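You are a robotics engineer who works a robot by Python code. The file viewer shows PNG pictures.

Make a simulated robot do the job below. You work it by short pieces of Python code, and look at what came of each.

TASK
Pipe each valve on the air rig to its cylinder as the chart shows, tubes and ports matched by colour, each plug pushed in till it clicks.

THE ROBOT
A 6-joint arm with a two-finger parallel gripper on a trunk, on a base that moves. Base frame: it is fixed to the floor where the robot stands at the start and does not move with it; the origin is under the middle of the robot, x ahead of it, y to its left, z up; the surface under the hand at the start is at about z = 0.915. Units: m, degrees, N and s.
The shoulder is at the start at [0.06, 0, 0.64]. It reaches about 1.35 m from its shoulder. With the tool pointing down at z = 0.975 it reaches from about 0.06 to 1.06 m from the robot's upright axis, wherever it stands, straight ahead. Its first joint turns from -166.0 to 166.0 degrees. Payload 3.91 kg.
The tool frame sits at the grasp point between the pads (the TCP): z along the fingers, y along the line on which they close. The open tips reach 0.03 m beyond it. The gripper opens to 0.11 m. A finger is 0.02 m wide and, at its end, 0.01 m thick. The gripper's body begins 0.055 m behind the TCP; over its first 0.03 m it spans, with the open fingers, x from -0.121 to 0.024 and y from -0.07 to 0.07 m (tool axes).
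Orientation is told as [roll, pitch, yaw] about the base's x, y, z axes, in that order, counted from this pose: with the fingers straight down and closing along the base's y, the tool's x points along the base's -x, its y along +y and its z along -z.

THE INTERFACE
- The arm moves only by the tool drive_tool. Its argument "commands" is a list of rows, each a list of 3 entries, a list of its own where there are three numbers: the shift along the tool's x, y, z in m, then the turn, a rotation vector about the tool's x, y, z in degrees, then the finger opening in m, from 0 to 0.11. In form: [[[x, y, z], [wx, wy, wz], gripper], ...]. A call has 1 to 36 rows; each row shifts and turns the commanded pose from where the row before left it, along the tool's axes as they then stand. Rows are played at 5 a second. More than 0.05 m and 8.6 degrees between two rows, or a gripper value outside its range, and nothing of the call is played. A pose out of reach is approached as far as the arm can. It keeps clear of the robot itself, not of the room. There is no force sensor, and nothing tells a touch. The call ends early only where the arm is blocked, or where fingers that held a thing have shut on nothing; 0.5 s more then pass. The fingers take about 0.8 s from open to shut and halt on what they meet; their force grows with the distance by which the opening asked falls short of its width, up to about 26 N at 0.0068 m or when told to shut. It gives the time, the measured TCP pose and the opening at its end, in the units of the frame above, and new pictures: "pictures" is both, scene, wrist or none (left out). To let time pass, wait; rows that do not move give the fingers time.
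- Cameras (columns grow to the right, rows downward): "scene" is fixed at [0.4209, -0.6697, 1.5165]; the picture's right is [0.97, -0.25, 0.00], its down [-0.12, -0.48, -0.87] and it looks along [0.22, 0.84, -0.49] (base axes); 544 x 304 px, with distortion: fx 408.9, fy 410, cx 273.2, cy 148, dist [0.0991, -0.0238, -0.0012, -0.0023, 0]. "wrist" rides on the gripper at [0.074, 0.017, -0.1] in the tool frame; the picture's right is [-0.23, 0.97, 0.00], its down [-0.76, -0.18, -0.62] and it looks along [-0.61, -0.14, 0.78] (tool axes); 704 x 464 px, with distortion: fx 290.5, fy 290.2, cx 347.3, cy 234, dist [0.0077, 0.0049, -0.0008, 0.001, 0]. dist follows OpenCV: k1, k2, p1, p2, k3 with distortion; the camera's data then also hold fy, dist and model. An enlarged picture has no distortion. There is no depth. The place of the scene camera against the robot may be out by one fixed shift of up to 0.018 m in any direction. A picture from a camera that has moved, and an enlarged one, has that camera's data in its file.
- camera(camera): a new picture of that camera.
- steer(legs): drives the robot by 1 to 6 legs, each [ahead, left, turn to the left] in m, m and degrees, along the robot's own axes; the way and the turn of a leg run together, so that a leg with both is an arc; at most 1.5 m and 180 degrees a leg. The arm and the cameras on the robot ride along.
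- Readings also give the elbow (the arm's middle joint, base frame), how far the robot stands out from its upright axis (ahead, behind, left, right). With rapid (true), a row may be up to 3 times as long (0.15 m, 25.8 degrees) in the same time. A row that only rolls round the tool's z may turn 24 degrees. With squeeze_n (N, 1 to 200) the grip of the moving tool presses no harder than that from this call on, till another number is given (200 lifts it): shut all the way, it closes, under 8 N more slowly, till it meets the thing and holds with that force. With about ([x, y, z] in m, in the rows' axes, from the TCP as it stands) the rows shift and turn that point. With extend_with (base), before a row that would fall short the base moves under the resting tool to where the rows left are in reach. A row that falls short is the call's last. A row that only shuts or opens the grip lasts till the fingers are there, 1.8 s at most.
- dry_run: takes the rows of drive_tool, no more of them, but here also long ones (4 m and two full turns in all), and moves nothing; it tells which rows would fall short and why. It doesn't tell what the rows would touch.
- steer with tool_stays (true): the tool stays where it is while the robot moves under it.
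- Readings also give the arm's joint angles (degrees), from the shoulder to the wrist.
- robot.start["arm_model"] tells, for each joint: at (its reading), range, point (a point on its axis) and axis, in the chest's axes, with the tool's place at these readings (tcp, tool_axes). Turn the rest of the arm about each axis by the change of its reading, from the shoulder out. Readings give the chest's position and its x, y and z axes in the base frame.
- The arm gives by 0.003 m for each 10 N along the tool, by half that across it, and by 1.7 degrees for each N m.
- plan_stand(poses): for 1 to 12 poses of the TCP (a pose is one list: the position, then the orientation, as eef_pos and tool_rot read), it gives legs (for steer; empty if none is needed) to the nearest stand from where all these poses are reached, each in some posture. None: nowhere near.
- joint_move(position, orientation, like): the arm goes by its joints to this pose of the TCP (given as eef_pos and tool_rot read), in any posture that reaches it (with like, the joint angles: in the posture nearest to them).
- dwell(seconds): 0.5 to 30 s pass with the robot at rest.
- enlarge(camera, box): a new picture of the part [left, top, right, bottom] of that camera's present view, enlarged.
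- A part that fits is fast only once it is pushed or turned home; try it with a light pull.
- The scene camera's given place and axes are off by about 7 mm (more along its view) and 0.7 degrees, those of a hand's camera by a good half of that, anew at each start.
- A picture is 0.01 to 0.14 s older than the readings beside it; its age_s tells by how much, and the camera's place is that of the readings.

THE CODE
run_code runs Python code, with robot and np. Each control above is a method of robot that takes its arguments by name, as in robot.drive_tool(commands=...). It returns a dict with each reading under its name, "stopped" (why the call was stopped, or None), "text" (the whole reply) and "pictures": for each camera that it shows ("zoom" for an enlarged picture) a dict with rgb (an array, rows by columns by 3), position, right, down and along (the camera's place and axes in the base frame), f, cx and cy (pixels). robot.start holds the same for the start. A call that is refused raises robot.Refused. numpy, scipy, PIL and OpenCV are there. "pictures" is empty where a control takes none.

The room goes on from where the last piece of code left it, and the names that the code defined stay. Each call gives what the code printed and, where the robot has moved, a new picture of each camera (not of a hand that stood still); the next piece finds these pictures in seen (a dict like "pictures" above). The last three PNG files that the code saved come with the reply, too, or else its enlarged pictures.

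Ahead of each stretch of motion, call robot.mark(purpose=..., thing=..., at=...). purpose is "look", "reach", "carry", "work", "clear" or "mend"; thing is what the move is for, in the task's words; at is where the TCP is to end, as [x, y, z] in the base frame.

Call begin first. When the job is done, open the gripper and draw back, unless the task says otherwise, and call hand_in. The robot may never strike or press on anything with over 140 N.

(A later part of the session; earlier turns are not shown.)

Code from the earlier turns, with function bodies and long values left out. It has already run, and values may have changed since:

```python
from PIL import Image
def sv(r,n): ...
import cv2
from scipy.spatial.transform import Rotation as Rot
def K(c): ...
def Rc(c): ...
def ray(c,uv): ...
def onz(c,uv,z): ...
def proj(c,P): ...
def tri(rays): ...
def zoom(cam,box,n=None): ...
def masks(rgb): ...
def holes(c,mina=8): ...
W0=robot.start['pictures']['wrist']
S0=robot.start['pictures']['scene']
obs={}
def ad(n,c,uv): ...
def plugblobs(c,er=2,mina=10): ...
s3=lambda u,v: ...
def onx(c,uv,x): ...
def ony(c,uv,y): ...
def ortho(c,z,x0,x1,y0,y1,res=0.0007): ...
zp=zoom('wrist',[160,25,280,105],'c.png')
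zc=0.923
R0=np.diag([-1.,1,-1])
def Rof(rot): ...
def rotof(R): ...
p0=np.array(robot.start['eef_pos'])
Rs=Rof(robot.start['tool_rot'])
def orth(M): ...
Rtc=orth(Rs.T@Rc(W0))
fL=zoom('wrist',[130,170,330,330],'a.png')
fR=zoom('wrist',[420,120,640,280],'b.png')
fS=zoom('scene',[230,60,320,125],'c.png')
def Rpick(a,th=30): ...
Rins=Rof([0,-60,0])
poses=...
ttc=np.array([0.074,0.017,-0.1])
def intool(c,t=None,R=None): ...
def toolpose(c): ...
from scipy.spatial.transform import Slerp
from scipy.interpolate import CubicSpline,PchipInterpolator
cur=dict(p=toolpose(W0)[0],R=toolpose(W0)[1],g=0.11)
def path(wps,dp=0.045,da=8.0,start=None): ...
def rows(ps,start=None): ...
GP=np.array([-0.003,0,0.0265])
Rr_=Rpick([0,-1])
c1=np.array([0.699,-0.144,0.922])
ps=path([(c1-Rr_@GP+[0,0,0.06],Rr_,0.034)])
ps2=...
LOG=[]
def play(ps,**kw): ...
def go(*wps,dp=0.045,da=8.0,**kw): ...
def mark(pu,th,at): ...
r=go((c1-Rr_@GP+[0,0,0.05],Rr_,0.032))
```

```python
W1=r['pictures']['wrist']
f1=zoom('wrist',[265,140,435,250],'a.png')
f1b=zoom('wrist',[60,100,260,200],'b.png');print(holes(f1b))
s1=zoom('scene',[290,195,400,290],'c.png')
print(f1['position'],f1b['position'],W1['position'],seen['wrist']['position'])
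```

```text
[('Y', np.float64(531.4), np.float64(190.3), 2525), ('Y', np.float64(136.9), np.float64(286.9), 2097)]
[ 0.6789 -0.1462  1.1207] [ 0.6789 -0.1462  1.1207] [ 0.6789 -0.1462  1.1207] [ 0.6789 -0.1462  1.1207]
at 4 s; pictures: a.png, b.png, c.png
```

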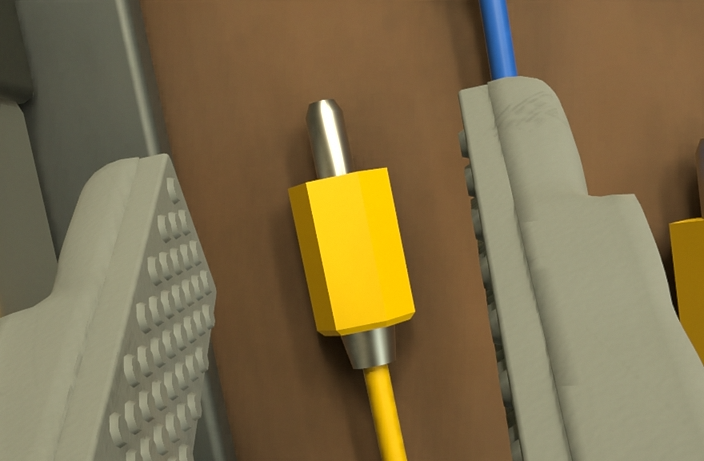

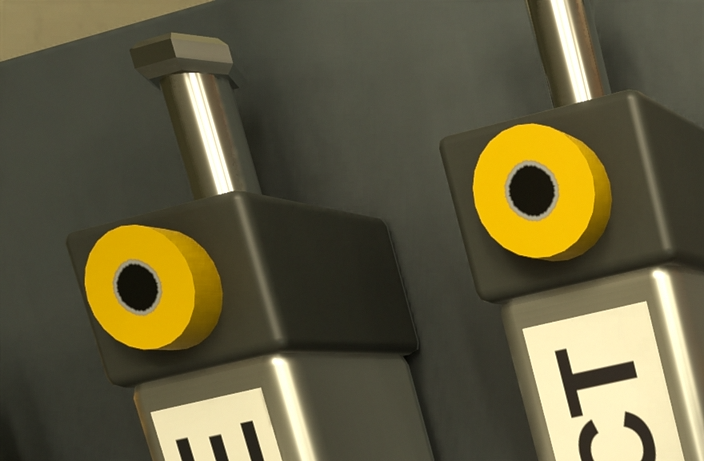

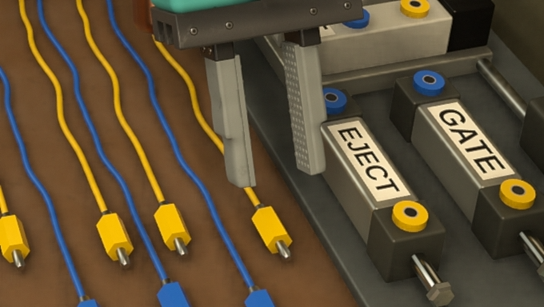

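```python
def ftri(obsl):
    # obsl: (cam,uv,yshift) point of a finger, shifted back to gap 0
    return tri([(ray(intool(c),uv)[0]-np.array([0,s,0]),ray(intool(c),uv)[1]) for c,uv,s in obsl])
print('L near',ftri([(fL,(349,67),-0.055),(f1,(167,153.5),-0.016)]))
print('L far',ftri([(fL,(396,149),-0.055),(f1,(216,290),-0.016)]))
print('R near',ftri([(fR,(167,65),0.055),(f1,(459,90),0.016)]))
for n,uv in(('EJECT_Y',(531.4,190.3)),('GATE_Y',(136.9,286.9))):
    ad(n,f1b,uv);o=obs[n]
    print(n,tri([ray(*o[0]),ray(*o[2])]),tri([ray(*o[1]),ray(*o[2])]))
print('tip',onz(f1,(322,100),0.922),'top face',[onz(f1,uv,0.929) for uv in[(306,183),(358,171),(386,321),(336,331)]])
bl=plugblobs(W1,5)
b0=plugblobs(W0,3,100)
for b in bl:
    p=onz(W1,b[1:3],0.922)
    m=min([a for a in b0 if a[0]==b[0]],key=lambda a:np.linalg.norm(onz(W0,a[1:3],0.922)-p))
    print(b[0],p,tri([ray(W1,b[1:3]),ray(W0,m[1:3])]))
print('hole',onz(f1b,(510,190),0.97)-onz(f1b,(553,190),0.97),'ring',onz(f1b,(473,190),0.97)-onz(f1b,(594,190),0.97))
```

```text
L near (array([ 0.0161, -0.0008,  0.0233]), [0.0001, 0.0001])
L far (array([-0.0021, -0.0006,  0.023 ]), [0.0005, 0.0005])
R near (array([0.0154, 0.0007, 0.0248]), [0.0001, 0.0001])
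EJECT_Y (array([ 0.7633, -0.1903,  0.9655]), [0.0009, 0.0009]) (array([ 0.7601, -0.1884,  0.9709]), [0.001, 0.001])
GATE_Y (array([ 0.8272, -0.1878,  0.972 ]), [0.0009, 0.0009]) (array([ 0.8271, -0.1884,  0.9717]), [0.0012, 0.0012])
tip [ 0.7012 -0.1671  0.922 ] top face [array([ 0.7055, -0.1543,  0.929 ]), array([ 0.697 , -0.1545,  0.929 ]), array([ 0.6972, -0.1304,  0.929 ]), array([ 0.7054, -0.1303,  0.929 ])]
B [ 0.5125 -0.1724  0.922 ] (array([ 0.5661, -0.1606,  0.9828]), [0.0041, 0.0041])
B [ 0.5755 -0.1833  0.922 ] (array([ 0.5752, -0.1843,  0.9229]), [0.0013, 0.0013])
B [ 0.6711 -0.2042  0.922 ] (array([ 0.6707, -0.205 ,  0.9217]), [0.0008, 0.0008])
B [ 0.6239 -0.184   0.922 ] (array([ 0.624 , -0.1845,  0.9245]), [0.0011, 0.0011])
Y [ 0.7837 -0.2019  0.922 ] (array([ 0.7023, -0.1474,  1.0028]), [0.0434, 0.0434])
Y [ 0.8716 -0.2027  0.922 ] (array([ 0.6114, -0.0922,  1.1656]), [0.0408, 0.0408])
Y [ 0.4984 -0.1131  0.922 ] (array([ 0.5388, -0.1095,  0.9583]), [0.0116, 0.0116])
Y [ 0.7009 -0.1425  0.922 ] (array([ 0.6998, -0.1432,  0.9244]), [0.0011, 0.0011])
Y [ 0.6053 -0.1223  0.922 ] (array([ 0.6059, -0.1232,  0.9251]), [0.0007, 0.0007])
Y [ 0.5436 -0.108   0.922 ] (array([ 0.5456, -0.1087,  0.9251]), [0.0002, 0.0002])
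Y [ 0.642  -0.1239  0.922 ] (array([ 0.6422, -0.1249,  0.9259]), [0.0008, 0.0008])
Y [ 0.9408 -0.173   0.922 ] (array([ 0.6296, -0.106 ,  1.1317]), [0.042, 0.042])
hole [ 0.0066 -0.0015  0.    ] ring [ 0.0186 -0.0041  0.    ]
at 4 s; pictures: none, as the robot has not moved
```

```python
def big(c,n,box=None,k=2):
    im=Image.fromarray(c['rgb'])
    if box: im=im.crop(box)
    im.resize((im.width*k,im.height*k),Image.BICUBIC).save(n)
s1b=zoom('scene',[305,228,395,279]);big(s1b,'a.png')
big(fS,'b.png',(180,100,360,300),4)
zoom('scene',[270,90,420,230],'c.png');
```

```text
at 4 s; pictures: a.png, b.png, c.png
```

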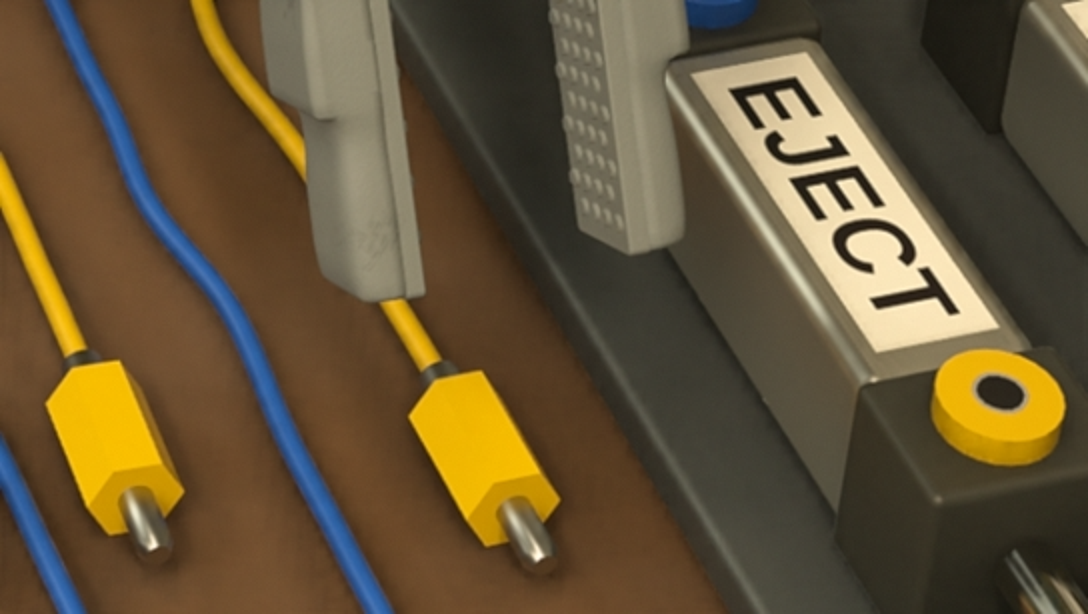

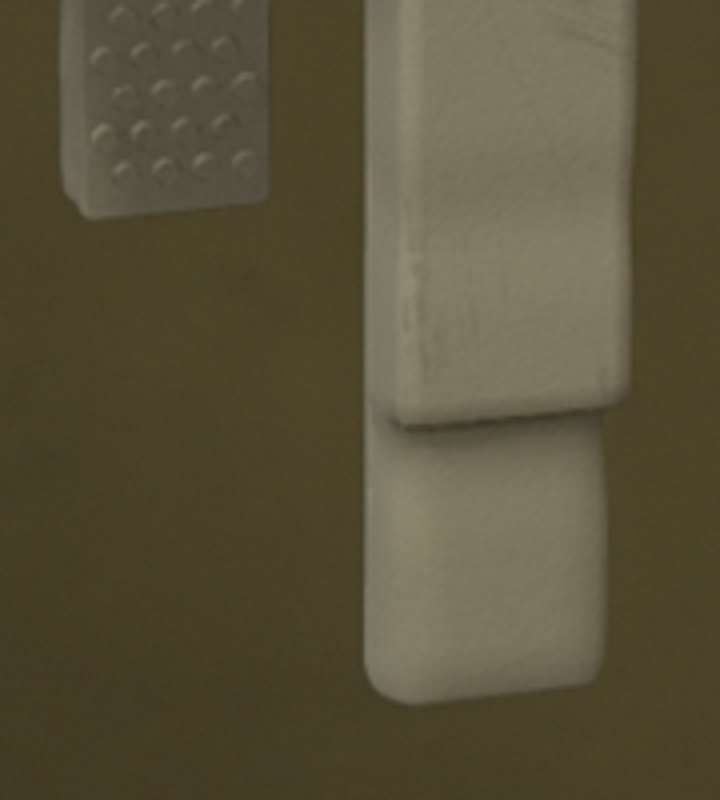

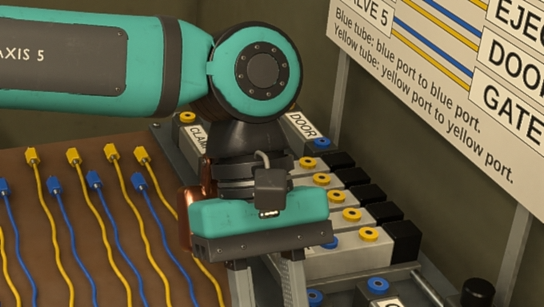

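```python
from scipy.optimize import least_squares
from scipy.spatial import ConvexHull
DIM=dict(r=0.0082,L=0.024,ch=0.0015,r2=0.0068)
def plugpts(c,a,roll,D=DIM,ref=(0,0,1)):
    a=np.array(a,float);a/=np.linalg.norm(a);u=np.cross(ref,a);u/=np.linalg.norm(u);v=np.cross(a,u)
    t=roll+np.arange(6)*np.pi/3;ring=np.outer(np.cos(t),u)+np.outer(np.sin(t),v)
    return np.r_[c+a*D['L']/2+ring*D['r'],c-a*D['L']/2+ring*D['r'],c-a*(D['L']/2+D['ch'])+ring*D['r2']]
def contour(c,col,uv,er=None):
    m=masks(cv2.GaussianBlur(c['rgb'],(3,3),0))['BY'.index(col)].astype(np.uint8)
    er=er or 2
    k=cv2.getStructuringElement(cv2.MORPH_ELLIPSE,(2*er+1,2*er+1))
    m=cv2.morphologyEx(m,cv2.MORPH_CLOSE,np.ones((3,3),np.uint8));m=cv2.morphologyEx(m,cv2.MORPH_OPEN,k)
    cs,_=cv2.findContours(m,cv2.RETR_EXTERNAL,cv2.CHAIN_APPROX_NONE)
    b=max(cs,key=lambda q:cv2.pointPolygonTest(q,(float(uv[0]),float(uv[1])),True))
    return b[:,0].astype(float)
def sdist(uv,pts):
    e=ConvexHull(uv).equations;return (pts@e[:,:2].T+e[:,2]).max(1)+0.5
def fitlying(c,col,c0,yaw0,freez=False,dims=False,er=None):
    pts=contour(c,col,proj(c,c0)[0],er);c0=onz(c,pts.mean(0),c0[2])
    def mk(x):
        D=dict(DIM)
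        if dims: D['r']+=x[4];D['L']+=x[5];D['r2']+=x[4]
        return c0+[x[0],x[1],x[2]*freez],yaw0+x[3]*50,D
    def res(x):
        p,y,D=mk(x);return np.r_[sdist(proj(c,plugpts(p,[np.cos(y),np.sin(y),0],0,D)),pts),x*1]
    s=least_squares(res,np.zeros(6),loss='soft_l1',x_scale=1e-3,diff_step=None)
    p,y,D=mk(s.x);return p,y,D,float(np.median(abs(s.fun)))
print(fitlying(f1,'Y',c1,-np.pi/2,dims=True));print(fitlying(s1b,'Y',c1+[0,0.008,0],-np.pi/2,dims=True))
print(fitlying(zp,'Y',np.array([0.5456,-0.109,0.922]),-np.pi/2,dims=True))
# bundle adjustment
STOPS=[((toolpose(W0)[0]+p0)/2,toolpose(W0)[1])]
SK={tuple(W0['position']):0}
def stopof(c):
    k=tuple(c['position'])
    if k not in SK:
        L=[l for l in LOG if tuple(l['cam']['position'])==k]
        p,R=toolpose(c)
        STOPS.append(((p+L[-1]['eef'])/2 if L else p,R));SK[k]=len(STOPS)-1
    return SK[k]
def isS(c): return abs(c['position'][1]+0.67)<0.03
def nrm(c,uv):
    return cv2.undistortPoints(np.array([[uv]],float),K(c),np.array(c.get('dist',np.zeros(5)),float))[0,0]
OB=[];FO=[];LM={}
def addobs(n,c,uv,sig=0.0006): OB.append((n,-1 if isS(c) else stopof(c),nrm(c,uv),sig))
for n,o in obs.items():
    for c,uv in o: addobs(n,c,uv)
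def addf(c,stop,uv,sx,sy,gap,sig=0.001): FO.append((isS(c),stop,nrm(c,uv),sx,sy,gap,sig))
stopof(W1)
addf(fL,0,(349,67),1,-1,.11);addf(fL,0,(396,149),-1,-1,.11,.003);addf(fR,0,(167,65),1,1,.11);addf(fR,0,(166,176),-1,1,.11,.003)
addf(f1,1,(167,153.5),1,-1,.032);addf(f1,1,(216,290),-1,-1,.032,.003);addf(f1,1,(459,90),1,1,.032)
addf(fS,0,(201.5,154.3),1,1,.11,.0006);addf(fS,0,(247,150.3),-1,1,.11,.0006)
addf(s1b,1,(314.5,127),1,-1,.032,.0006);addf(s1b,1,(289.5,115),-1,-1,.032,.0006);addf(s1b,1,(212.5,147.5),1,1,.032,.0006)
for n,col,p in(('p1','Y',c1),('p2','B',(0.670,-0.2045,0.922)),('p3','B',(0.624,-0.185,0.922)),('p4','Y',(0.606,-0.123,0.922)),('p5','B',(0.575,-0.184,0.922)),('p6','Y',(0.545,-0.109,0.922))):
    p=np.array(p);LM[n]=p
    uv=proj(W1,p)[0];a=zoom('wrist',[uv[0]-60,uv[1]-45,uv[0]+60,uv[1]+45])
    uv=proj(S0,p+[0.002,0.008,0])[0];uv[1]=min(uv[1],278);b=zoom('scene',[uv[0]-45,uv[1]-25,uv[0]+45,uv[1]+25])
    for c,pp,sg in((a,p,.0008),(b,p+[0.002,0.008,0],.0006),(W0,p,.0015)):
        f=fitlying(c,col,pp,-np.pi/2);print(n,f[0],round(np.degrees(f[1]),1),round(f[3],2));addobs(n,c,proj(c,f[0])[0],sg)
RIG0=np.array([0.8037,0.8474,0.1138,0.0351,0.7597,0.0676,0.172,0.274,-0.0858,-0.1879,0.983,0.9697,0.0])
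def rig(g):
    P={}
    for k in range(5):
        P[f'V{k+1}_B']=[g[0],g[2]-k*g[3],g[10]];P[f'V{k+1}_Y']=[g[1],g[2]-k*g[3],g[10]]
    for n,i,j in(('CLAMP',0,6),('STOP',1,6),('DOOR',2,6),('EJECT',0,8),('GATE',1,8)):
        P[n+'_B']=[g[4]+i*g[5],g[j],g[11]];P[n+'_Y']=[g[4]+i*g[5],g[j+1],g[11]]
    return {n:np.array([p[0]-g[12]*(p[1]-0.04),p[1]+g[12]*(p[0]-0.82),p[2]]) for n,p in P.items()}
ex=lambda v:Rot.from_rotvec(v).as_matrix()
RS=orth(Rc(S0));CAL={}
def BA(verbose=True):
    names=list(LM);ns=len(STOPS)
    def un(x):
        return x[:3],x[3:6],x[6:9],x[9:12],x[12:15],RIG0+x[15:28],x[28:28+6*ns].reshape(-1,6),x[28+6*ns:].reshape(-1,3)
    def res(x):
        dt,dr,st,sr,fg,g,se,lm=un(x);P=rig(g);P.update({n:LM[n]+lm[i] for i,n in enumerate(names)})
        Rw=ex(dr)@Rtc;tw=ttc+dt;Rsn=ex(sr)@RS;ts=S0['position']+st
        E=ex(se[:,3:]);T=[(STOPS[i][0]+se[i,:3],E[i]@STOPS[i][1]) for i in range(ns)]
        o=[]
        for n,s,uv,sg in OB:
            X=(P[n]-ts)@Rsn if s<0 else ((P[n]-T[s][0])@T[s][1]-tw)@Rw
            o.append((X[:2]/X[2]-uv)/sg)
        for S,s,uv,sx,sy,gap,sg in FO:
            q=np.array([sx*(0.0092+fg[0]),sy*(gap/2+0.0007+fg[1]),0.029+fg[2]])
            X=(T[s][0]+T[s][1]@q-ts)@Rsn if S else (q-tw)@Rw
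            o.append((X[:2]/X[2]-uv)/sg)
        zs=np.array([P[n][2] for n in names])
        return np.r_[np.concatenate(o),dt/0.004,dr/0.006,st/0.008,sr/0.01,fg/[0.001,0.001,0.002],(se[:,:3]/0.0008).ravel(),(se[:,3:]/0.002).ravel(),(zs-zs.mean())/0.0003]
    s=least_squares(res,np.zeros(28+6*ns+3*len(names)),x_scale=1e-3,loss='soft_l1',f_scale=2)
    dt,dr,st,sr,fg,g,se,lm=un(s.x);sd=np.sqrt(np.diag(np.linalg.inv(s.jac.T@s.jac)))
    CAL.update(tw=ttc+dt,Rw=ex(dr)@Rtc,ts=S0['position']+st,Rs=ex(sr)@RS,P=rig(g),se=se,LM={n:LM[n]+lm[i] for i,n in enumerate(names)},fg=fg,g=g)
    if verbose:
        print('rms',np.sqrt(np.mean(s.fun**2)),'wrist',dt,np.degrees(dr),'sd',sd[:3],'scene',st,np.degrees(sr),'fing',fg);print('rig',g,'\nsd',sd[15:28]);print('se',se[-3:]);print('plug z',np.mean([p[2] for p in CAL['LM'].values()]))
    return s
s=BA();print(CAL['LM']);print(np.round(s.fun[2*len(OB):2*len(OB)+2*len(FO)],1))
```

```text
(array([ 0.7011, -0.1428,  0.922 ]), np.float64(-1.5644382142579407), {'r': np.float64(0.008448241589917905), 'L': np.float64(0.02362648531426234), 'ch': 0.0015, 'r2': np.float64(0.007048241589917904)}, 0.36554304759350487)
(array([ 0.7016, -0.1376,  0.922 ]), np.float64(-1.560506297150646), {'r': np.float64(0.008279291990131356), 'L': np.float64(0.02136204903688748), 'ch': 0.0015, 'r2': np.float64(0.0068792919901313546)}, 0.3360976133869329)
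(array([ 0.5479, -0.111 ,  0.922 ]), np.float64(-1.6057297645719), {'r': np.float64(0.008323329582319204), 'L': np.float64(0.02118407034468456), 'ch': 0.0015, 'r2': np.float64(0.006923329582319203)}, 0.5759212309231998)
p1 [ 0.7011 -0.1427  0.922 ] -89.5 1.46
p1 [ 0.7015 -0.138   0.922 ] -89.7 0.43
p1 [ 0.7003 -0.1457  0.922 ] -83.2 0.97
p2 [ 0.6713 -0.2032  0.922 ] -91.1 0.94
p2 [ 0.6727 -0.1964  0.922 ] -89.5 1.42
p2 [ 0.6714 -0.2011  0.922 ] -102.8 0.39
p3 [ 0.6241 -0.1849  0.922 ] -89.7 1.13
p3 [ 0.6268 -0.1791  0.922 ] -88.3 1.94
p3 [ 0.6248 -0.1831  0.922 ] -100.3 0.49
p4 [ 0.6055 -0.1232  0.922 ] -91.0 1.96
p4 [ 0.6088 -0.1198  0.922 ] -90.2 0.69
p4 [ 0.6064 -0.1259  0.922 ] -88.1 0.83
p5 [ 0.5735 -0.1849  0.922 ] -89.6 1.9
p5 [ 0.5775 -0.1792  0.922 ] -87.4 2.71
p5 [ 0.5755 -0.1822  0.922 ] -99.7 0.49
p6 [ 0.5441 -0.1086  0.922 ] -91.9 0.51
p6 [ 0.5496 -0.1062  0.922 ] -91.5 0.51
p6 [ 0.5471 -0.1106  0.922 ] -89.5 0.83
rms 0.6328341374887337 wrist [-0.0069  0.0001  0.0033] [-0.0574  0.388  -0.1276] sd [0.0004 0.0003 0.0016] scene [-0.001   0.0036 -0.0024] [ 0.0321  0.0523 -0.2957] fing [ 0.0003  0.0002 -0.0007]
rig [ 0.8048  0.8486  0.1145  0.0348  0.7609  0.0677  0.1731  0.2747 -0.0836 -0.1851  0.9805  0.9666 -0.0001] 
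sd [0.0009 0.001  0.001  0.0001 0.0009 0.0003 0.0012 0.0015 0.0009 0.001  0.0017 0.0017 0.0024]
se [[-0.0004 -0.0001 -0.0005 -0.0007  0.0015  0.001 ]
 [ 0.0004  0.0001  0.0006  0.0004 -0.0004 -0.0011]]
plug z 0.924596980753575
{'p1': array([ 0.7003, -0.1399,  0.9246]), 'p2': array([ 0.6716, -0.1979,  0.9246]), 'p3': array([ 0.6263, -0.1804,  0.9245]), 'p4': array([ 0.6085, -0.1213,  0.9246]), 'p5': array([ 0.5776, -0.1804,  0.9245]), 'p6': array([ 0.5496, -0.1073,  0.9246])}
[ 0.8 -1.5  0.7  1.5  0.1 -0.7 -0.3 -1.  -0.8  0.6 -0.6 -0.2 -0.2  1.1  0.4  0.1 -0.  -0.2 -0.  -0.  -0.3 -0.6 -1.1 -0.2]
at 4 s; pictures: 041_zoom.png, 042_zoom.png, 043_zoom.png
```

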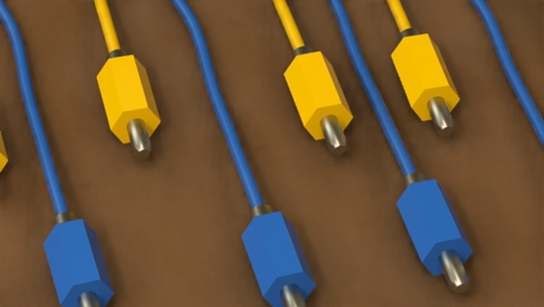

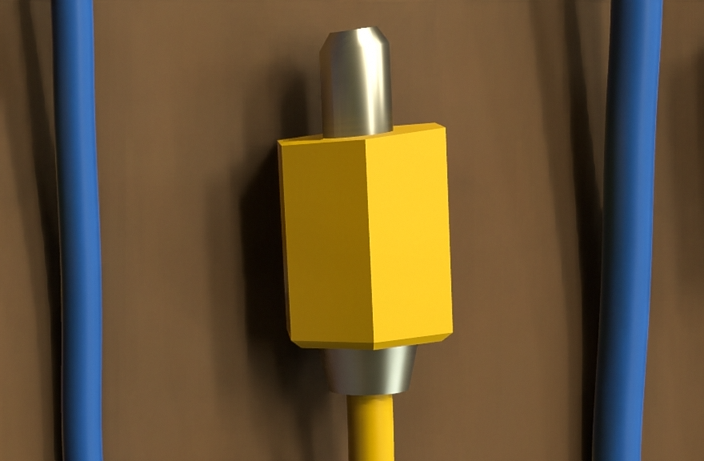

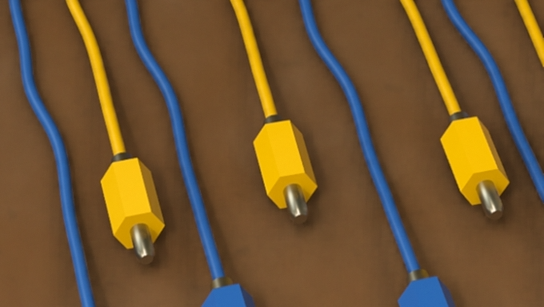

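```python
def cal(c,pose=None):
    d=dict(c)
    if isS(c): d['position']=CAL['ts'];d['right'],d['down'],d['along']=CAL['Rs'].T;return d
    if pose is None:
        k=tuple(c['position']);L=[l for l in LOG if tuple(l['cam']['position'])==k];p,R=toolpose(c)
        if L: p=(p+L[-1]['eef'])/2
    else: p,R=pose
    d['position']=p+R@CAL['tw'];d['right'],d['down'],d['along']=(R@CAL['Rw']).T;return d
def calT(c): return intool(c,CAL['tw'],CAL['Rw'])
cur['p']=cur['p']+[-0.0025,0.0005,0.001]
c1=CAL['LM']['p1'].copy()
r=go((c1-Rr_@GP+[0,0,0.010],Rr_,0.030),dp=0.02)
f2=zoom('wrist',[280,130,420,230],'a.png')
s2=zoom('scene',[300,236,390,287]);big(s2,'b.png')
```

```text
t 4.9 stop None gap 0.0288 | cam-cmd mm [-1.5 -0.9  1.8] eef-cmd [ 0.  -0.   1.9] rot [-0.1   0.11 -0.01] q [2.4, 4.7, 0.0, 99.2, -31.0, 76.6, -84.9]
at 5 s; pictures: scene, wrist, a.png, b.png
```

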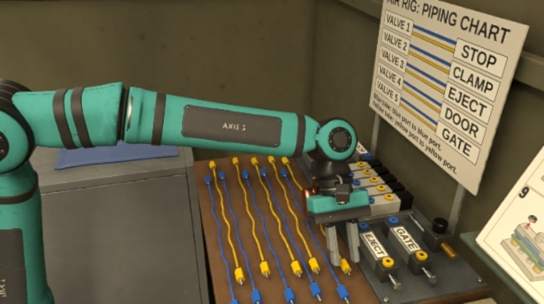

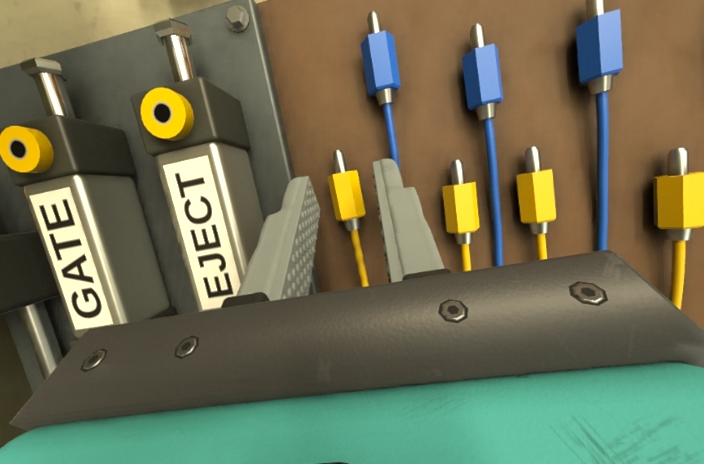

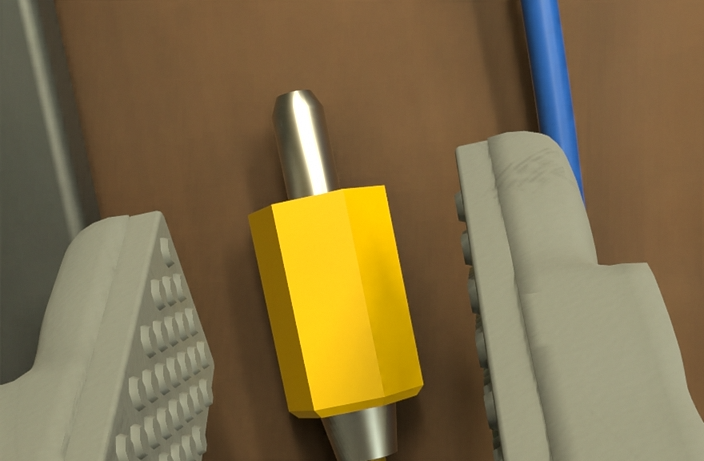

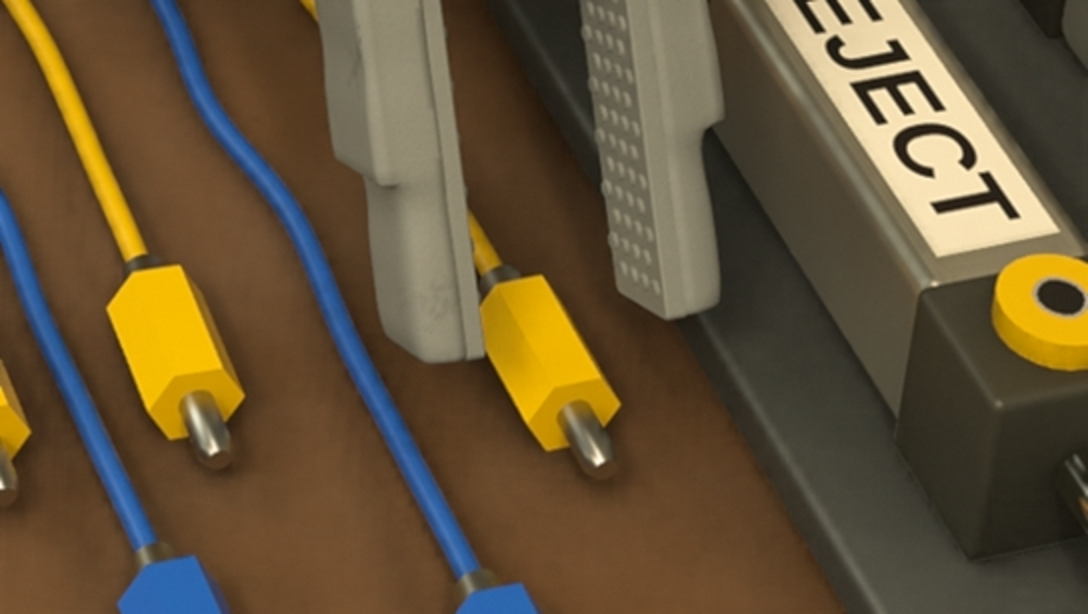

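```python
def zat(cam,P,w,n=None,base=None):
    c=cal(base or (S0 if cam=='scene' else LOG[-1]['cam']));uv=proj(c,P)[0];H,W=c['rgb'].shape[:2];h=w*H/W
    u=np.clip(uv[0],w/2,W-w/2);v=np.clip(uv[1],h/2,H-h/2)
    return zoom(cam,[u-w/2,v-h/2,u+w/2,v+h/2],n)
def addports(c,tol=0.02,mina=30):
    cc=cal(c);got=[]
    for col,u,v,a in holes(c,mina):
        n=min([n for n in CAL['P'] if n[-1]==col],key=lambda n:np.linalg.norm(proj(cc,CAL['P'][n])[0]-[u,v]))
        e=np.linalg.norm(proj(cc,CAL['P'][n])[0]-[u,v])/c['f']
        if e<tol: addobs(n,c,(u,v));got.append((n,round(float(e),4)))
    return got
k=stopof(f2)
addf(f2,k,(161,211),1,-1,.0288);addf(f2,k,(214,365),-1,-1,.0288,.003);addf(f2,k,(456,147),1,1,.0288)
addf(s2,k,(333,160),1,-1,.0288,.0006);addf(s2,k,(308.5,145.5),-1,-1,.0288,.0006);addf(s2,k,(242,178.5),1,1,.0288,.0006)
for n in('EJECT_Y','GATE_Y'): print(addports(zat('wrist',CAL['P'][n],120)))
print(fitlying(cal(f2),'Y',c1,-np.pi/2,dims=True))
DIM.update(L=0.023)
for n,col in(('p1','Y'),('p2','B'),('p3','B'),('p4','Y')):
    a=zat('wrist',CAL['LM'][n],150);f=fitlying(cal(a),col,CAL['LM'][n],-np.pi/2,dims=True);print(n,f);addobs(n,a,proj(cal(a),f[0])[0],.0008)
BA()
def bapose(k): return STOPS[k][0]+CAL['se'][k,:3],ex(CAL['se'][k,3:])@STOPS[k][1]
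p,R=bapose(k);print('pose-cmd',p-cur['p'],'plug - grasp point',CAL['LM']['p1']-(p+R@GP))
cc=cal(f2,(p,R));zc=CAL['LM']['p1'][2];print(fitlying(cc,'Y',CAL['LM']['p1'],-np.pi/2,dims=True))
print('tip',onz(cc,(294,92),zc),'stem',onz(cc,(272,116),zc)-onz(cc,(323,108),zc),onz(cc,(279,96),zc)-onz(cc,(311,91),zc),[onz(cc,uv,zc+.007) for uv in[(271,205),(343,189),(383,396),(314,410)]])
```

```text
[('EJECT_Y', 0.0017)]
[('GATE_Y', 0.0009)]
(array([ 0.7007, -0.1402,  0.9246]), np.float64(-1.5654321267694657), {'r': np.float64(0.008024631005929412), 'L': np.float64(0.022478372062320763), 'ch': 0.0015, 'r2': np.float64(0.006624631005929411)}, 0.38235905652867075)
p1 (array([ 0.7007, -0.1401,  0.9246]), np.float64(-1.5650508078199752), {'r': np.float64(0.00798818377492952), 'L': np.float64(0.022455151517825192), 'ch': 0.0015, 'r2': np.float64(0.006588183774929519)}, 0.36303148527616713)
p2 (array([ 0.6722, -0.1976,  0.9246]), np.float64(-1.5766948713515543), {'r': np.float64(0.007924117311047347), 'L': np.float64(0.01875515367494783), 'ch': 0.0015, 'r2': np.float64(0.006524117311047347)}, 10.175225391454205)
p3 (array([ 0.6271, -0.1813,  0.9245]), np.float64(-1.582350834461876), {'r': np.float64(0.007644829119220922), 'L': np.float64(0.02060147448098314), 'ch': 0.0015, 'r2': np.float64(0.006244829119220921)}, 5.783870754869156)
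p4 (array([ 0.609 , -0.1216,  0.9246]), np.float64(-1.5839972514901035), {'r': np.float64(0.0080699071373925), 'L': np.float64(0.022328927923971773), 'ch': 0.0015, 'r2': np.float64(0.006669907137392498)}, 0.41511385575020654)
rms 0.6996168634990371 wrist [-0.0069 -0.      0.003 ] [-0.0794  0.4266 -0.137 ] sd [0.0004 0.0003 0.0015] scene [-0.0005  0.0033 -0.0026] [ 0.0563  0.0608 -0.2685] fing [ 0.0003  0.0003 -0.0009]
rig [ 0.8049  0.8487  0.1146  0.0348  0.761   0.0676  0.1732  0.2748 -0.0836 -0.1851  0.9806  0.9667  0.0002] 
sd [0.0008 0.0008 0.001  0.0001 0.0007 0.0002 0.0011 0.0013 0.0008 0.0009 0.0015 0.0015 0.0022]
se [[-0.0003 -0.0002 -0.0006 -0.001   0.0011  0.0013]
 [ 0.0006 -0.0001  0.0004  0.0011 -0.0003 -0.0006]
 [-0.0003  0.0002  0.0002 -0.001  -0.0002 -0.0007]]
plug z 0.9246804413410517
pose-cmd [-0.001  -0.0003  0.0021] plug - grasp point [ 0.0013  0.0003 -0.012 ]
(array([ 0.7005, -0.1399,  0.9247]), np.float64(-1.5660092578170692), {'r': np.float64(0.008043902403424692), 'L': np.float64(0.022534947775663675), 'ch': 0.0015, 'r2': np.float64(0.006643902403424691)}, 0.3821784837311526)
tip [ 0.7006 -0.1633  0.9247] stem [ 0.0059 -0.0004  0.    ] [ 0.0037 -0.0002  0.    ] [array([ 0.7046, -0.151 ,  0.9317]), array([ 0.6966, -0.1511,  0.9317]), array([ 0.6966, -0.1282,  0.9317]), array([ 0.7045, -0.1281,  0.9317])]
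at 5 s; pictures: 051_zoom.png, 052_zoom.png, 053_zoom.png
```

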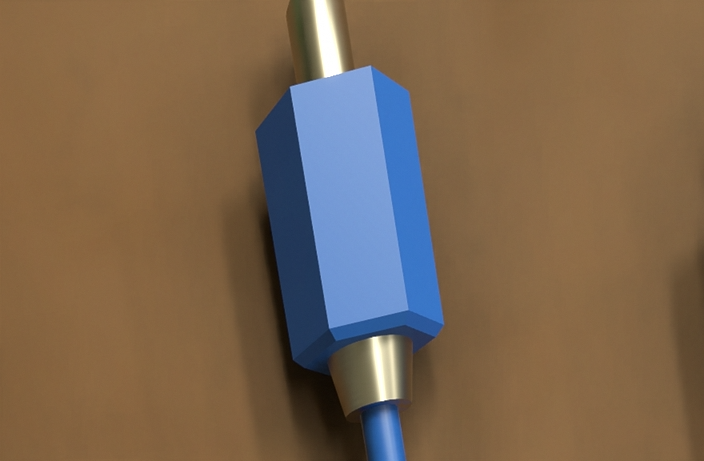

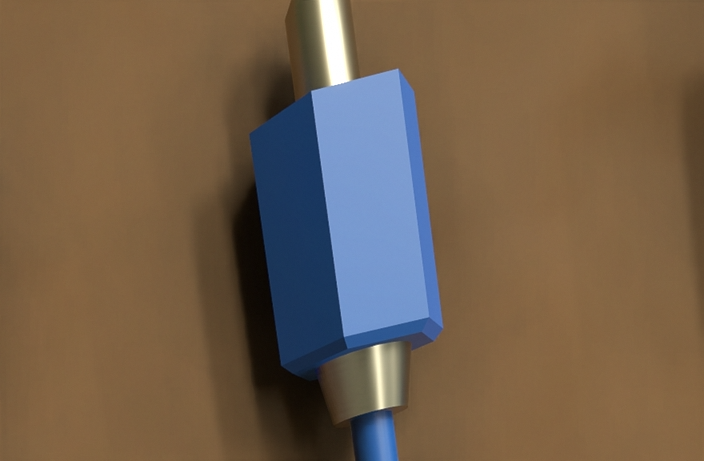

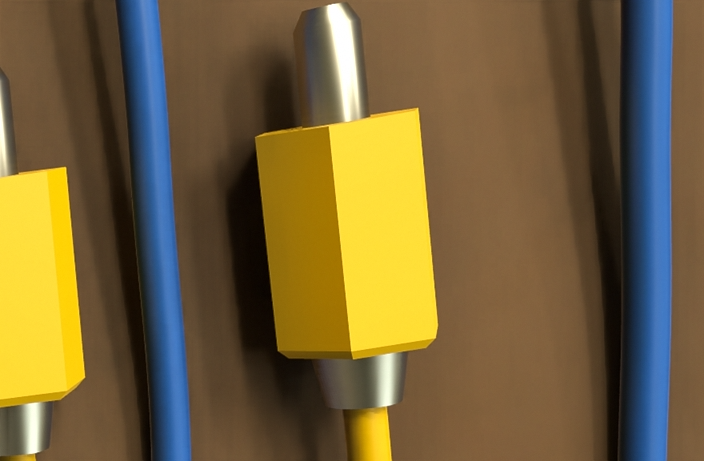

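```python
def masks(rgb):
    h=cv2.cvtColor(rgb,cv2.COLOR_RGB2HSV).astype(int)
    B=(h[...,0]>97)&(h[...,0]<125)&(h[...,1]>65)&(h[...,2]>40)
    Y=(h[...,0]>18)&(h[...,0]<35)&(h[...,1]>170)&(h[...,2]>90)
    return B,Y
OB[:]=[o for o in OB if o[0] not in('p2','p3','p5')]
for n in('p2','p3','p5'): LM.pop(n)
DIM.update(r=0.00808,L=0.0225,r2=0.0067)
GP=np.array([-0.0025,0,0.0257])
r=go((cur['p']+[0.0013,0,-0.0133],Rr_,cur['g']),dp=0.008)
def grip(g,**kw): return play([(cur['p'],cur['R'],g)],**kw)
r=grip(0.0)
f3=zoom('wrist',[280,130,420,230],'a.png')
s3_=zoom('scene',[300,236,390,287]);big(s3_,'b.png')
```

```text
t 5.8 stop None gap 0.029 | cam-cmd mm [-0.7  0.2  2. ] eef-cmd [ 0.4 -1.   0.9] rot [-0.11  0.08 -0.08] q [2.5, 5.1, 0.0, 100.2, -31.2, 75.4, -84.1]
t 6.4 stop None gap 0.0148 | cam-cmd mm [-0.9  0.3  1.9] eef-cmd [ 0.2 -0.8  0.9] rot [-0.1   0.11 -0.08] q [2.5, 5.1, 0.0, 100.2, -31.1, 75.4, -84.1]
at 6 s; pictures: scene, wrist, a.png, b.png
```

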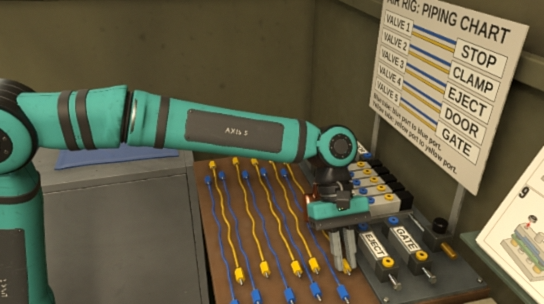

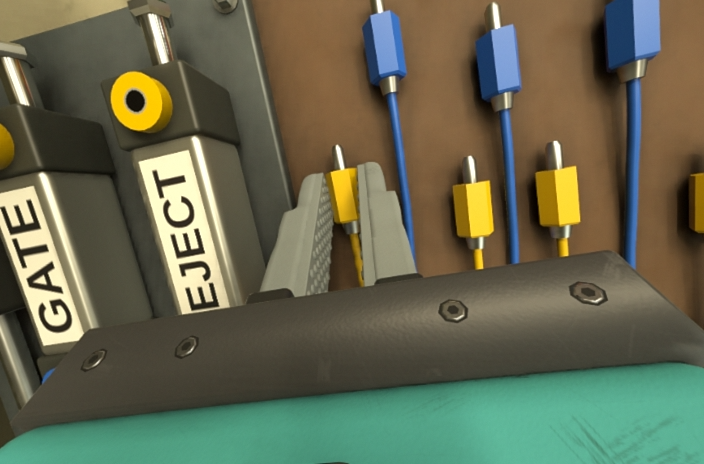

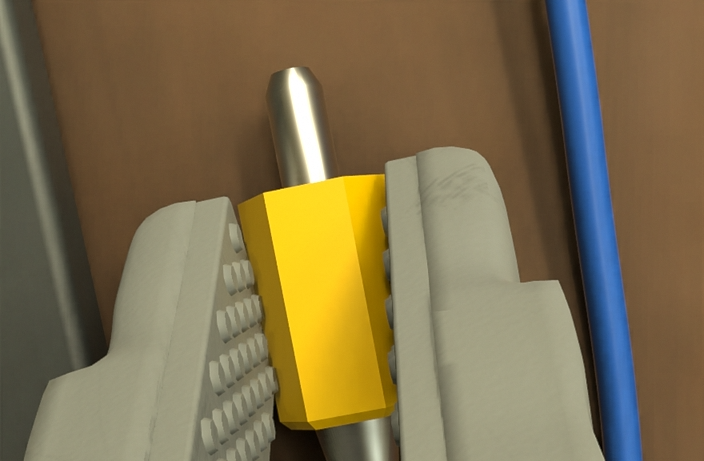

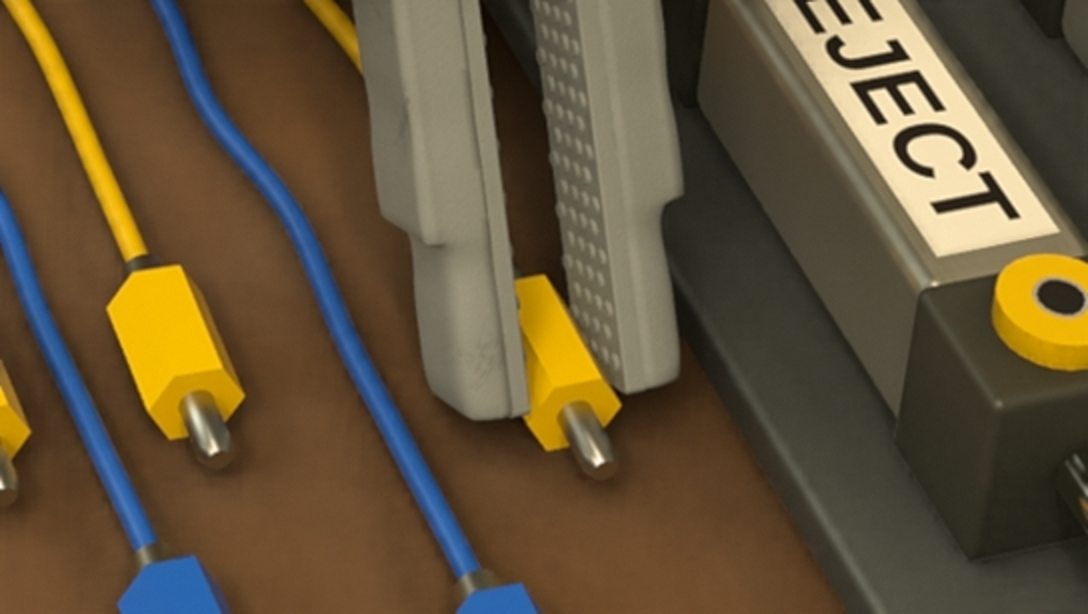

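```python
k=stopof(f3)
addf(f3,k,(228,197),1,-1,.0148);addf(f3,k,(385,162),1,1,.0148)
addf(s3_,k,(312,196.5),1,-1,.0148,.0006);addf(s3_,k,(263.5,206.5),1,1,.0148,.0006)
print(addports(zat('wrist',CAL['P']['EJECT_Y'],130)))
def boxpts(lo,hi,st=0.006):
    ax=[np.linspace(a,b,max(2,int((b-a)/st)+1)) for a,b in zip(lo,hi)]
    G=np.array(np.meshgrid(*ax,indexing='ij')).reshape(3,-1).T
    return G[((G==np.array(lo))|(G==np.array(hi))).any(1)]
PARTS=dict(body=boxpts([-0.03,-0.07,-0.11],[0.024,0.07,-0.055]),box=boxpts([-0.121,-0.04,-0.14],[-0.075,0.04,-0.055]),
  cam=boxpts([-0.014,-0.013,-0.027],[0.014,0.013,0.0])@Rtc.T+np.array([0.074,0.017,-0.106]),
  wrist=boxpts([-0.045,-0.055,-0.25],[0.045,0.055,-0.11],0.01))
def fingers(g):
    h=max(g,0.015)/2
    a=np.r_[boxpts([-0.01,h,0.003],[0.01,h+0.01,0.0283],0.003),boxpts([-0.01,h,-0.055],[0.01,h+0.015,0.003],0.004)]
    return np.r_[a,a*[1,-1,1]]
DONE=[]
def env(skip=()):
    P=CAL['P']
    E=dict(table=([0.44,-0.26,0.8],[0.96,0.35,0.917]),plate=([0.727,-0.25,0.8],[0.94,0.34,0.925]),valves=([0.76,-0.046,0.9],[0.90,0.134,0.976]),
      chart=([0.94,-0.16,1.04],[0.98,0.31,1.38]),reg=([0.875,-0.19,0.9],[0.92,-0.11,0.99]),post1=([0.94,-0.135,0.9],[0.97,-0.10,1.1]),post2=([0.94,0.205,0.9],[0.97,0.24,1.1]),sign=([0.95,-0.6,0.9],[1.2,-0.17,1.2]))
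    for n in('CLAMP','STOP','DOOR','EJECT','GATE'):
        a,b=P[n+'_B'],P[n+'_Y'];E[n]=([a[0]-0.017,min(a[1],b[1])-0.015,0.9],[a[0]+0.017,max(a[1],b[1])+0.015,a[2]-0.005])
    for n,p in P.items():
        E['port'+n]=(p-[.009,.009,.01],p+[.009,.009,0])
        if n in DONE and n not in skip: E['plug'+n]=(p-[.008,.008,0],p+[.008,.008,.025]);E['neck'+n]=(p-[.003,.003,0],p+[.003,.003,.04])
    return E
def clear(ps,skip=(),top=4,start=None):
    E=env(skip);best={};s=start or cur;prev=(s['p'],s['R'],s['g'])
    for i,w in enumerate(ps):
        for t in(0.5,1):
            p=prev[0]*(1-t)+w[0]*t;R=orth(prev[1]*(1-t)+w[1]*t)
            for pn,pts in list(PARTS.items())+[('fing',fingers(w[2]))]:
                X=p+pts@R.T
                for en,(lo,hi) in E.items():
                    q=np.maximum(np.array(lo)-X,X-np.array(hi));d=(np.linalg.norm(np.maximum(q,0),axis=1)+np.minimum(q.max(1),0)).min()
                    if d<best.get((pn,en),(9,))[0]: best[(pn,en)]=(d,i)
        prev=w
    return [(k,round(float(v[0])*1e3,1),v[1]) for k,v in sorted(best.items(),key=lambda t:t[1][0])[:top]]
AX=np.array([np.cos(np.radians(30)),0,0.5]);TIP=GP+AX*0.0233
port=CAL['P']['V4_Y'];hov=port+[0,0,0.02]-Rins@TIP
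def mid(Ra,Rb,t): return Slerp([0,1],Rot.from_matrix([Ra,Rb]))(t).as_matrix()
ps=path([(cur['p']+[0,0.005,0.045],mid(Rr_,Rins,0.04),0),(np.array([0.76,-0.06,1.08]),mid(Rr_,Rins,0.55),0),(hov+[-0.005,0,0.02],mid(Rr_,Rins,0.97),0),(hov,Rins,0)])
cl=clear(ps);print(len(ps),cl,robot.dry_run(commands=rows(ps))['text'])
assert cl[0][1]>5
mark('carry','yellow tube plug to valve 4 yellow port',hov-[0,0,0.02])
r=play(ps)
f4=zoom('wrist',[260,70,430,230],'a.png')
s4=zat('scene',port+[0,0,0.02],90);big(s4,'b.png')
```

```text
[('EJECT_Y', 0.0064)]
16 [(('box', 'valves'), 14.6, 0), (('fing', 'plate'), 15.1, 0), (('fing', 'EJECT'), 19.7, 0), (('fing', 'table'), 20.4, 0)] every row is in reach
t 10.3 stop None gap 0.0148 | cam-cmd mm [ 0.6 -0.2  1.3] eef-cmd [-0.2 -0.3  1.3] rot [ 0.09 -0.05  0.24] q [-0.8, -0.4, 0.0, 104.9, -2.0, 15.3, 2.3]
at 10 s; pictures: scene, wrist, a.png, b.png
```

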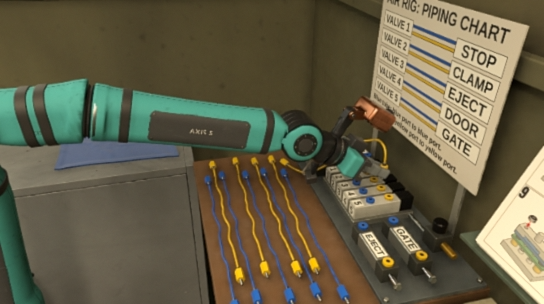

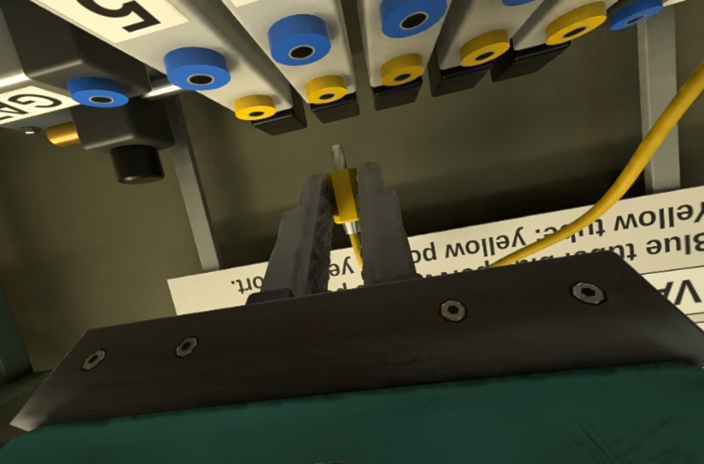

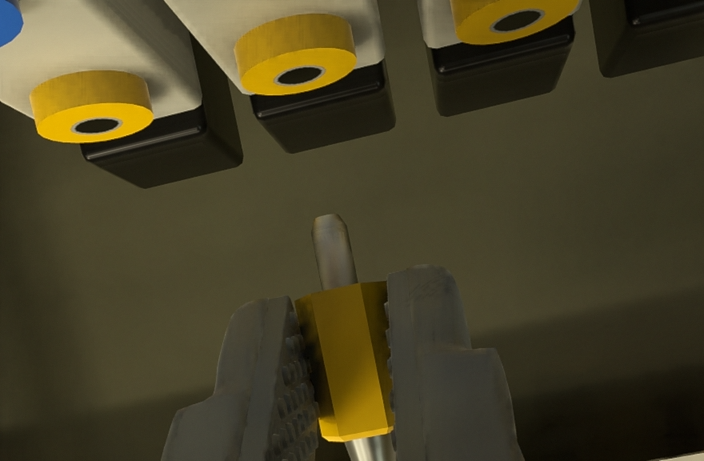

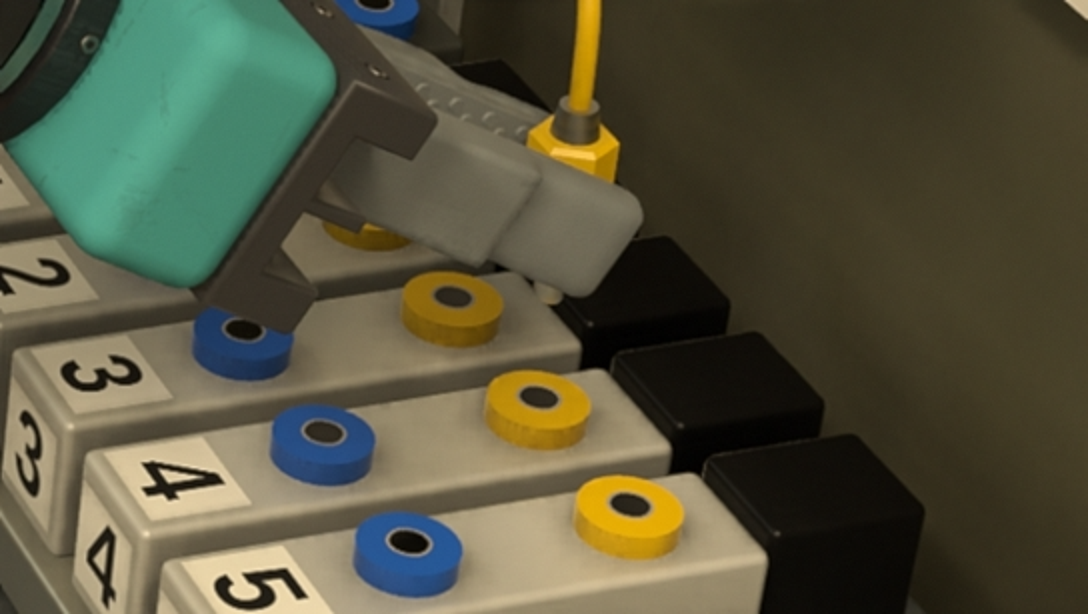

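```python
OB.pop()
for n in('V5_B','V4_B','V3_B','V5_Y','V3_Y','V2_Y','GATE_B'):
    print(addports(zat('wrist',CAL['P'][n],140),mina=150))
print(addports(s4))
seen_=set();OB[:]=[o for o in OB[::-1] if (o[0],o[1]) not in seen_ and not seen_.add((o[0],o[1]))][::-1]
s=BA()
k=stopof(f4);p,R=bapose(k);cw=cal(f4,(p,R));cs=cal(s4);port=CAL['P']['V4_Y']
print([(o[0],np.round(s.fun[2*i:2*i+2],1)) for i,o in enumerate(OB) if o[1]==k])
tip,e=tri([ray(cw,(328,214)),ray(cs,(274.5,149.5))]);print('tip-port',tip-port,e,'in tool',R.T@(tip-p),TIP)
print('pose-cmd',p-cur['p'])
print('collar',ony(cs,(288.5,54),tip[1])-port)
print(proj(cw,port),proj(cs,port))
zoom('scene',[260,90,420,220],'c.png');big(s4,'b.png',(230,30,330,230),5)
```

```text
[('V5_B', 0.0117), ('V5_Y', 0.0068)]
[('V4_B', 0.0106), ('V4_Y', 0.006)]
[('V3_B', 0.0112), ('V3_Y', 0.006)]
[('V5_B', 0.0117), ('V5_Y', 0.0069)]
[('V3_Y', 0.006)]
[('V2_Y', 0.0061)]
[('GATE_B', 0.009)]
[('V4_B', 0.0002), ('V5_B', 0.0002), ('V3_Y', 0.0002), ('V4_Y', 0.0002), ('V5_Y', 0.0003)]
rms 0.44111650362008226 wrist [-0.0071 -0.      0.0038] [-0.049   0.4555 -0.1723] sd [0.0003 0.0002 0.0008] scene [-0.001   0.0036 -0.0027] [ 0.013   0.0411 -0.3067] fing [ 0.0003  0.0002 -0.0003]
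rig [ 0.8053  0.8492  0.1146  0.0349  0.7614  0.0677  0.1732  0.2747 -0.0835 -0.1853  0.9798  0.9659  0.0002] 
sd [0.0006 0.0007 0.0006 0.0001 0.0006 0.0002 0.0008 0.001  0.0005 0.0006 0.0009 0.0009 0.0016]
se [[-0.0001  0.0002  0.0002 -0.0006 -0.0004  0.0002]
 [-0.0002 -0.0002 -0.0003  0.      0.     -0.    ]
 [-0.0001  0.      0.0003 -0.0012  0.0007  0.0001]]
plug z 0.92413542021857
[('V4_B', array([-0.1, -0.8])), ('V4_Y', array([-0.1, -0.7])), ('V3_B', array([-0. ,  0.2])), ('V5_B', array([0.2, 0.7])), ('V5_Y', array([0.1, 0.3])), ('V3_Y', array([ 0.1, -0.2])), ('V2_Y', array([0. , 0.3])), ('GATE_B', array([-0.1,  0.1]))]
tip-port [-0.0008  0.0002  0.0221] [0.0002, 0.0002] in tool [0.0182 0.0003 0.0372] [0.0177 0.     0.0374]
pose-cmd [ 0.0001 -0.0002  0.0016]
collar [-0.0011  0.0002  0.0634]
[[299.2951  74.9439]] [[268.9963 198.1236]]
at 10 s; pictures: c.png, b.png
```

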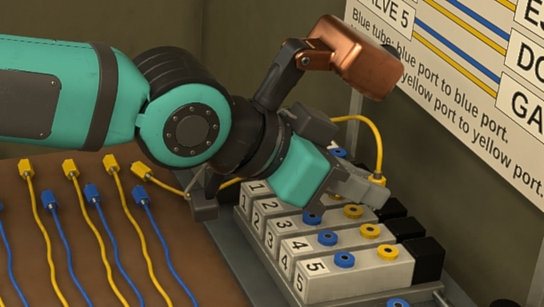

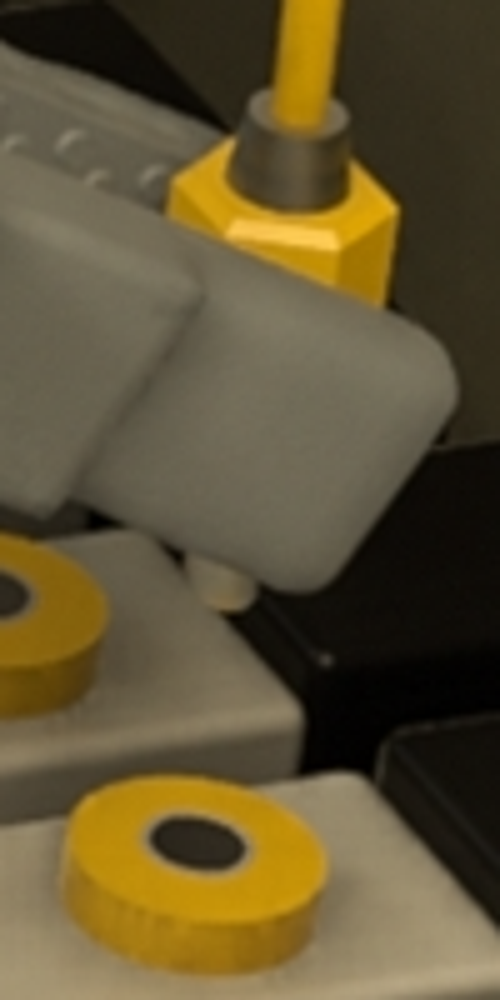

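```python
base=cur['p']+[0.0008,-0.0002,-0.0221]   # commanded pose with the tip at the mouth
mark('work','push yellow plug into valve 4 yellow port',base-[0,0,0.012])
r=play([(base+[0,0,h],Rins,0) for h in(0.012,0.005,0.001,-0.002,-0.005)])
f5=zoom('wrist',[280,120,420,230],'a.png')
s5=zat('scene',port+[0,0,0.02],90);big(s5,'b.png')
```

```text
t 11.6 stop None gap 0.0148 | cam-cmd mm [ 0.9 -0.6  2.7] eef-cmd [-0.7 -0.6  1.6] rot [ 0.07 -0.25  0.31] q [-0.8, 0.2, 0.0, 107.1, -2.0, 12.2, 2.4]
at 12 s; pictures: scene, wrist, a.png, b.png
```

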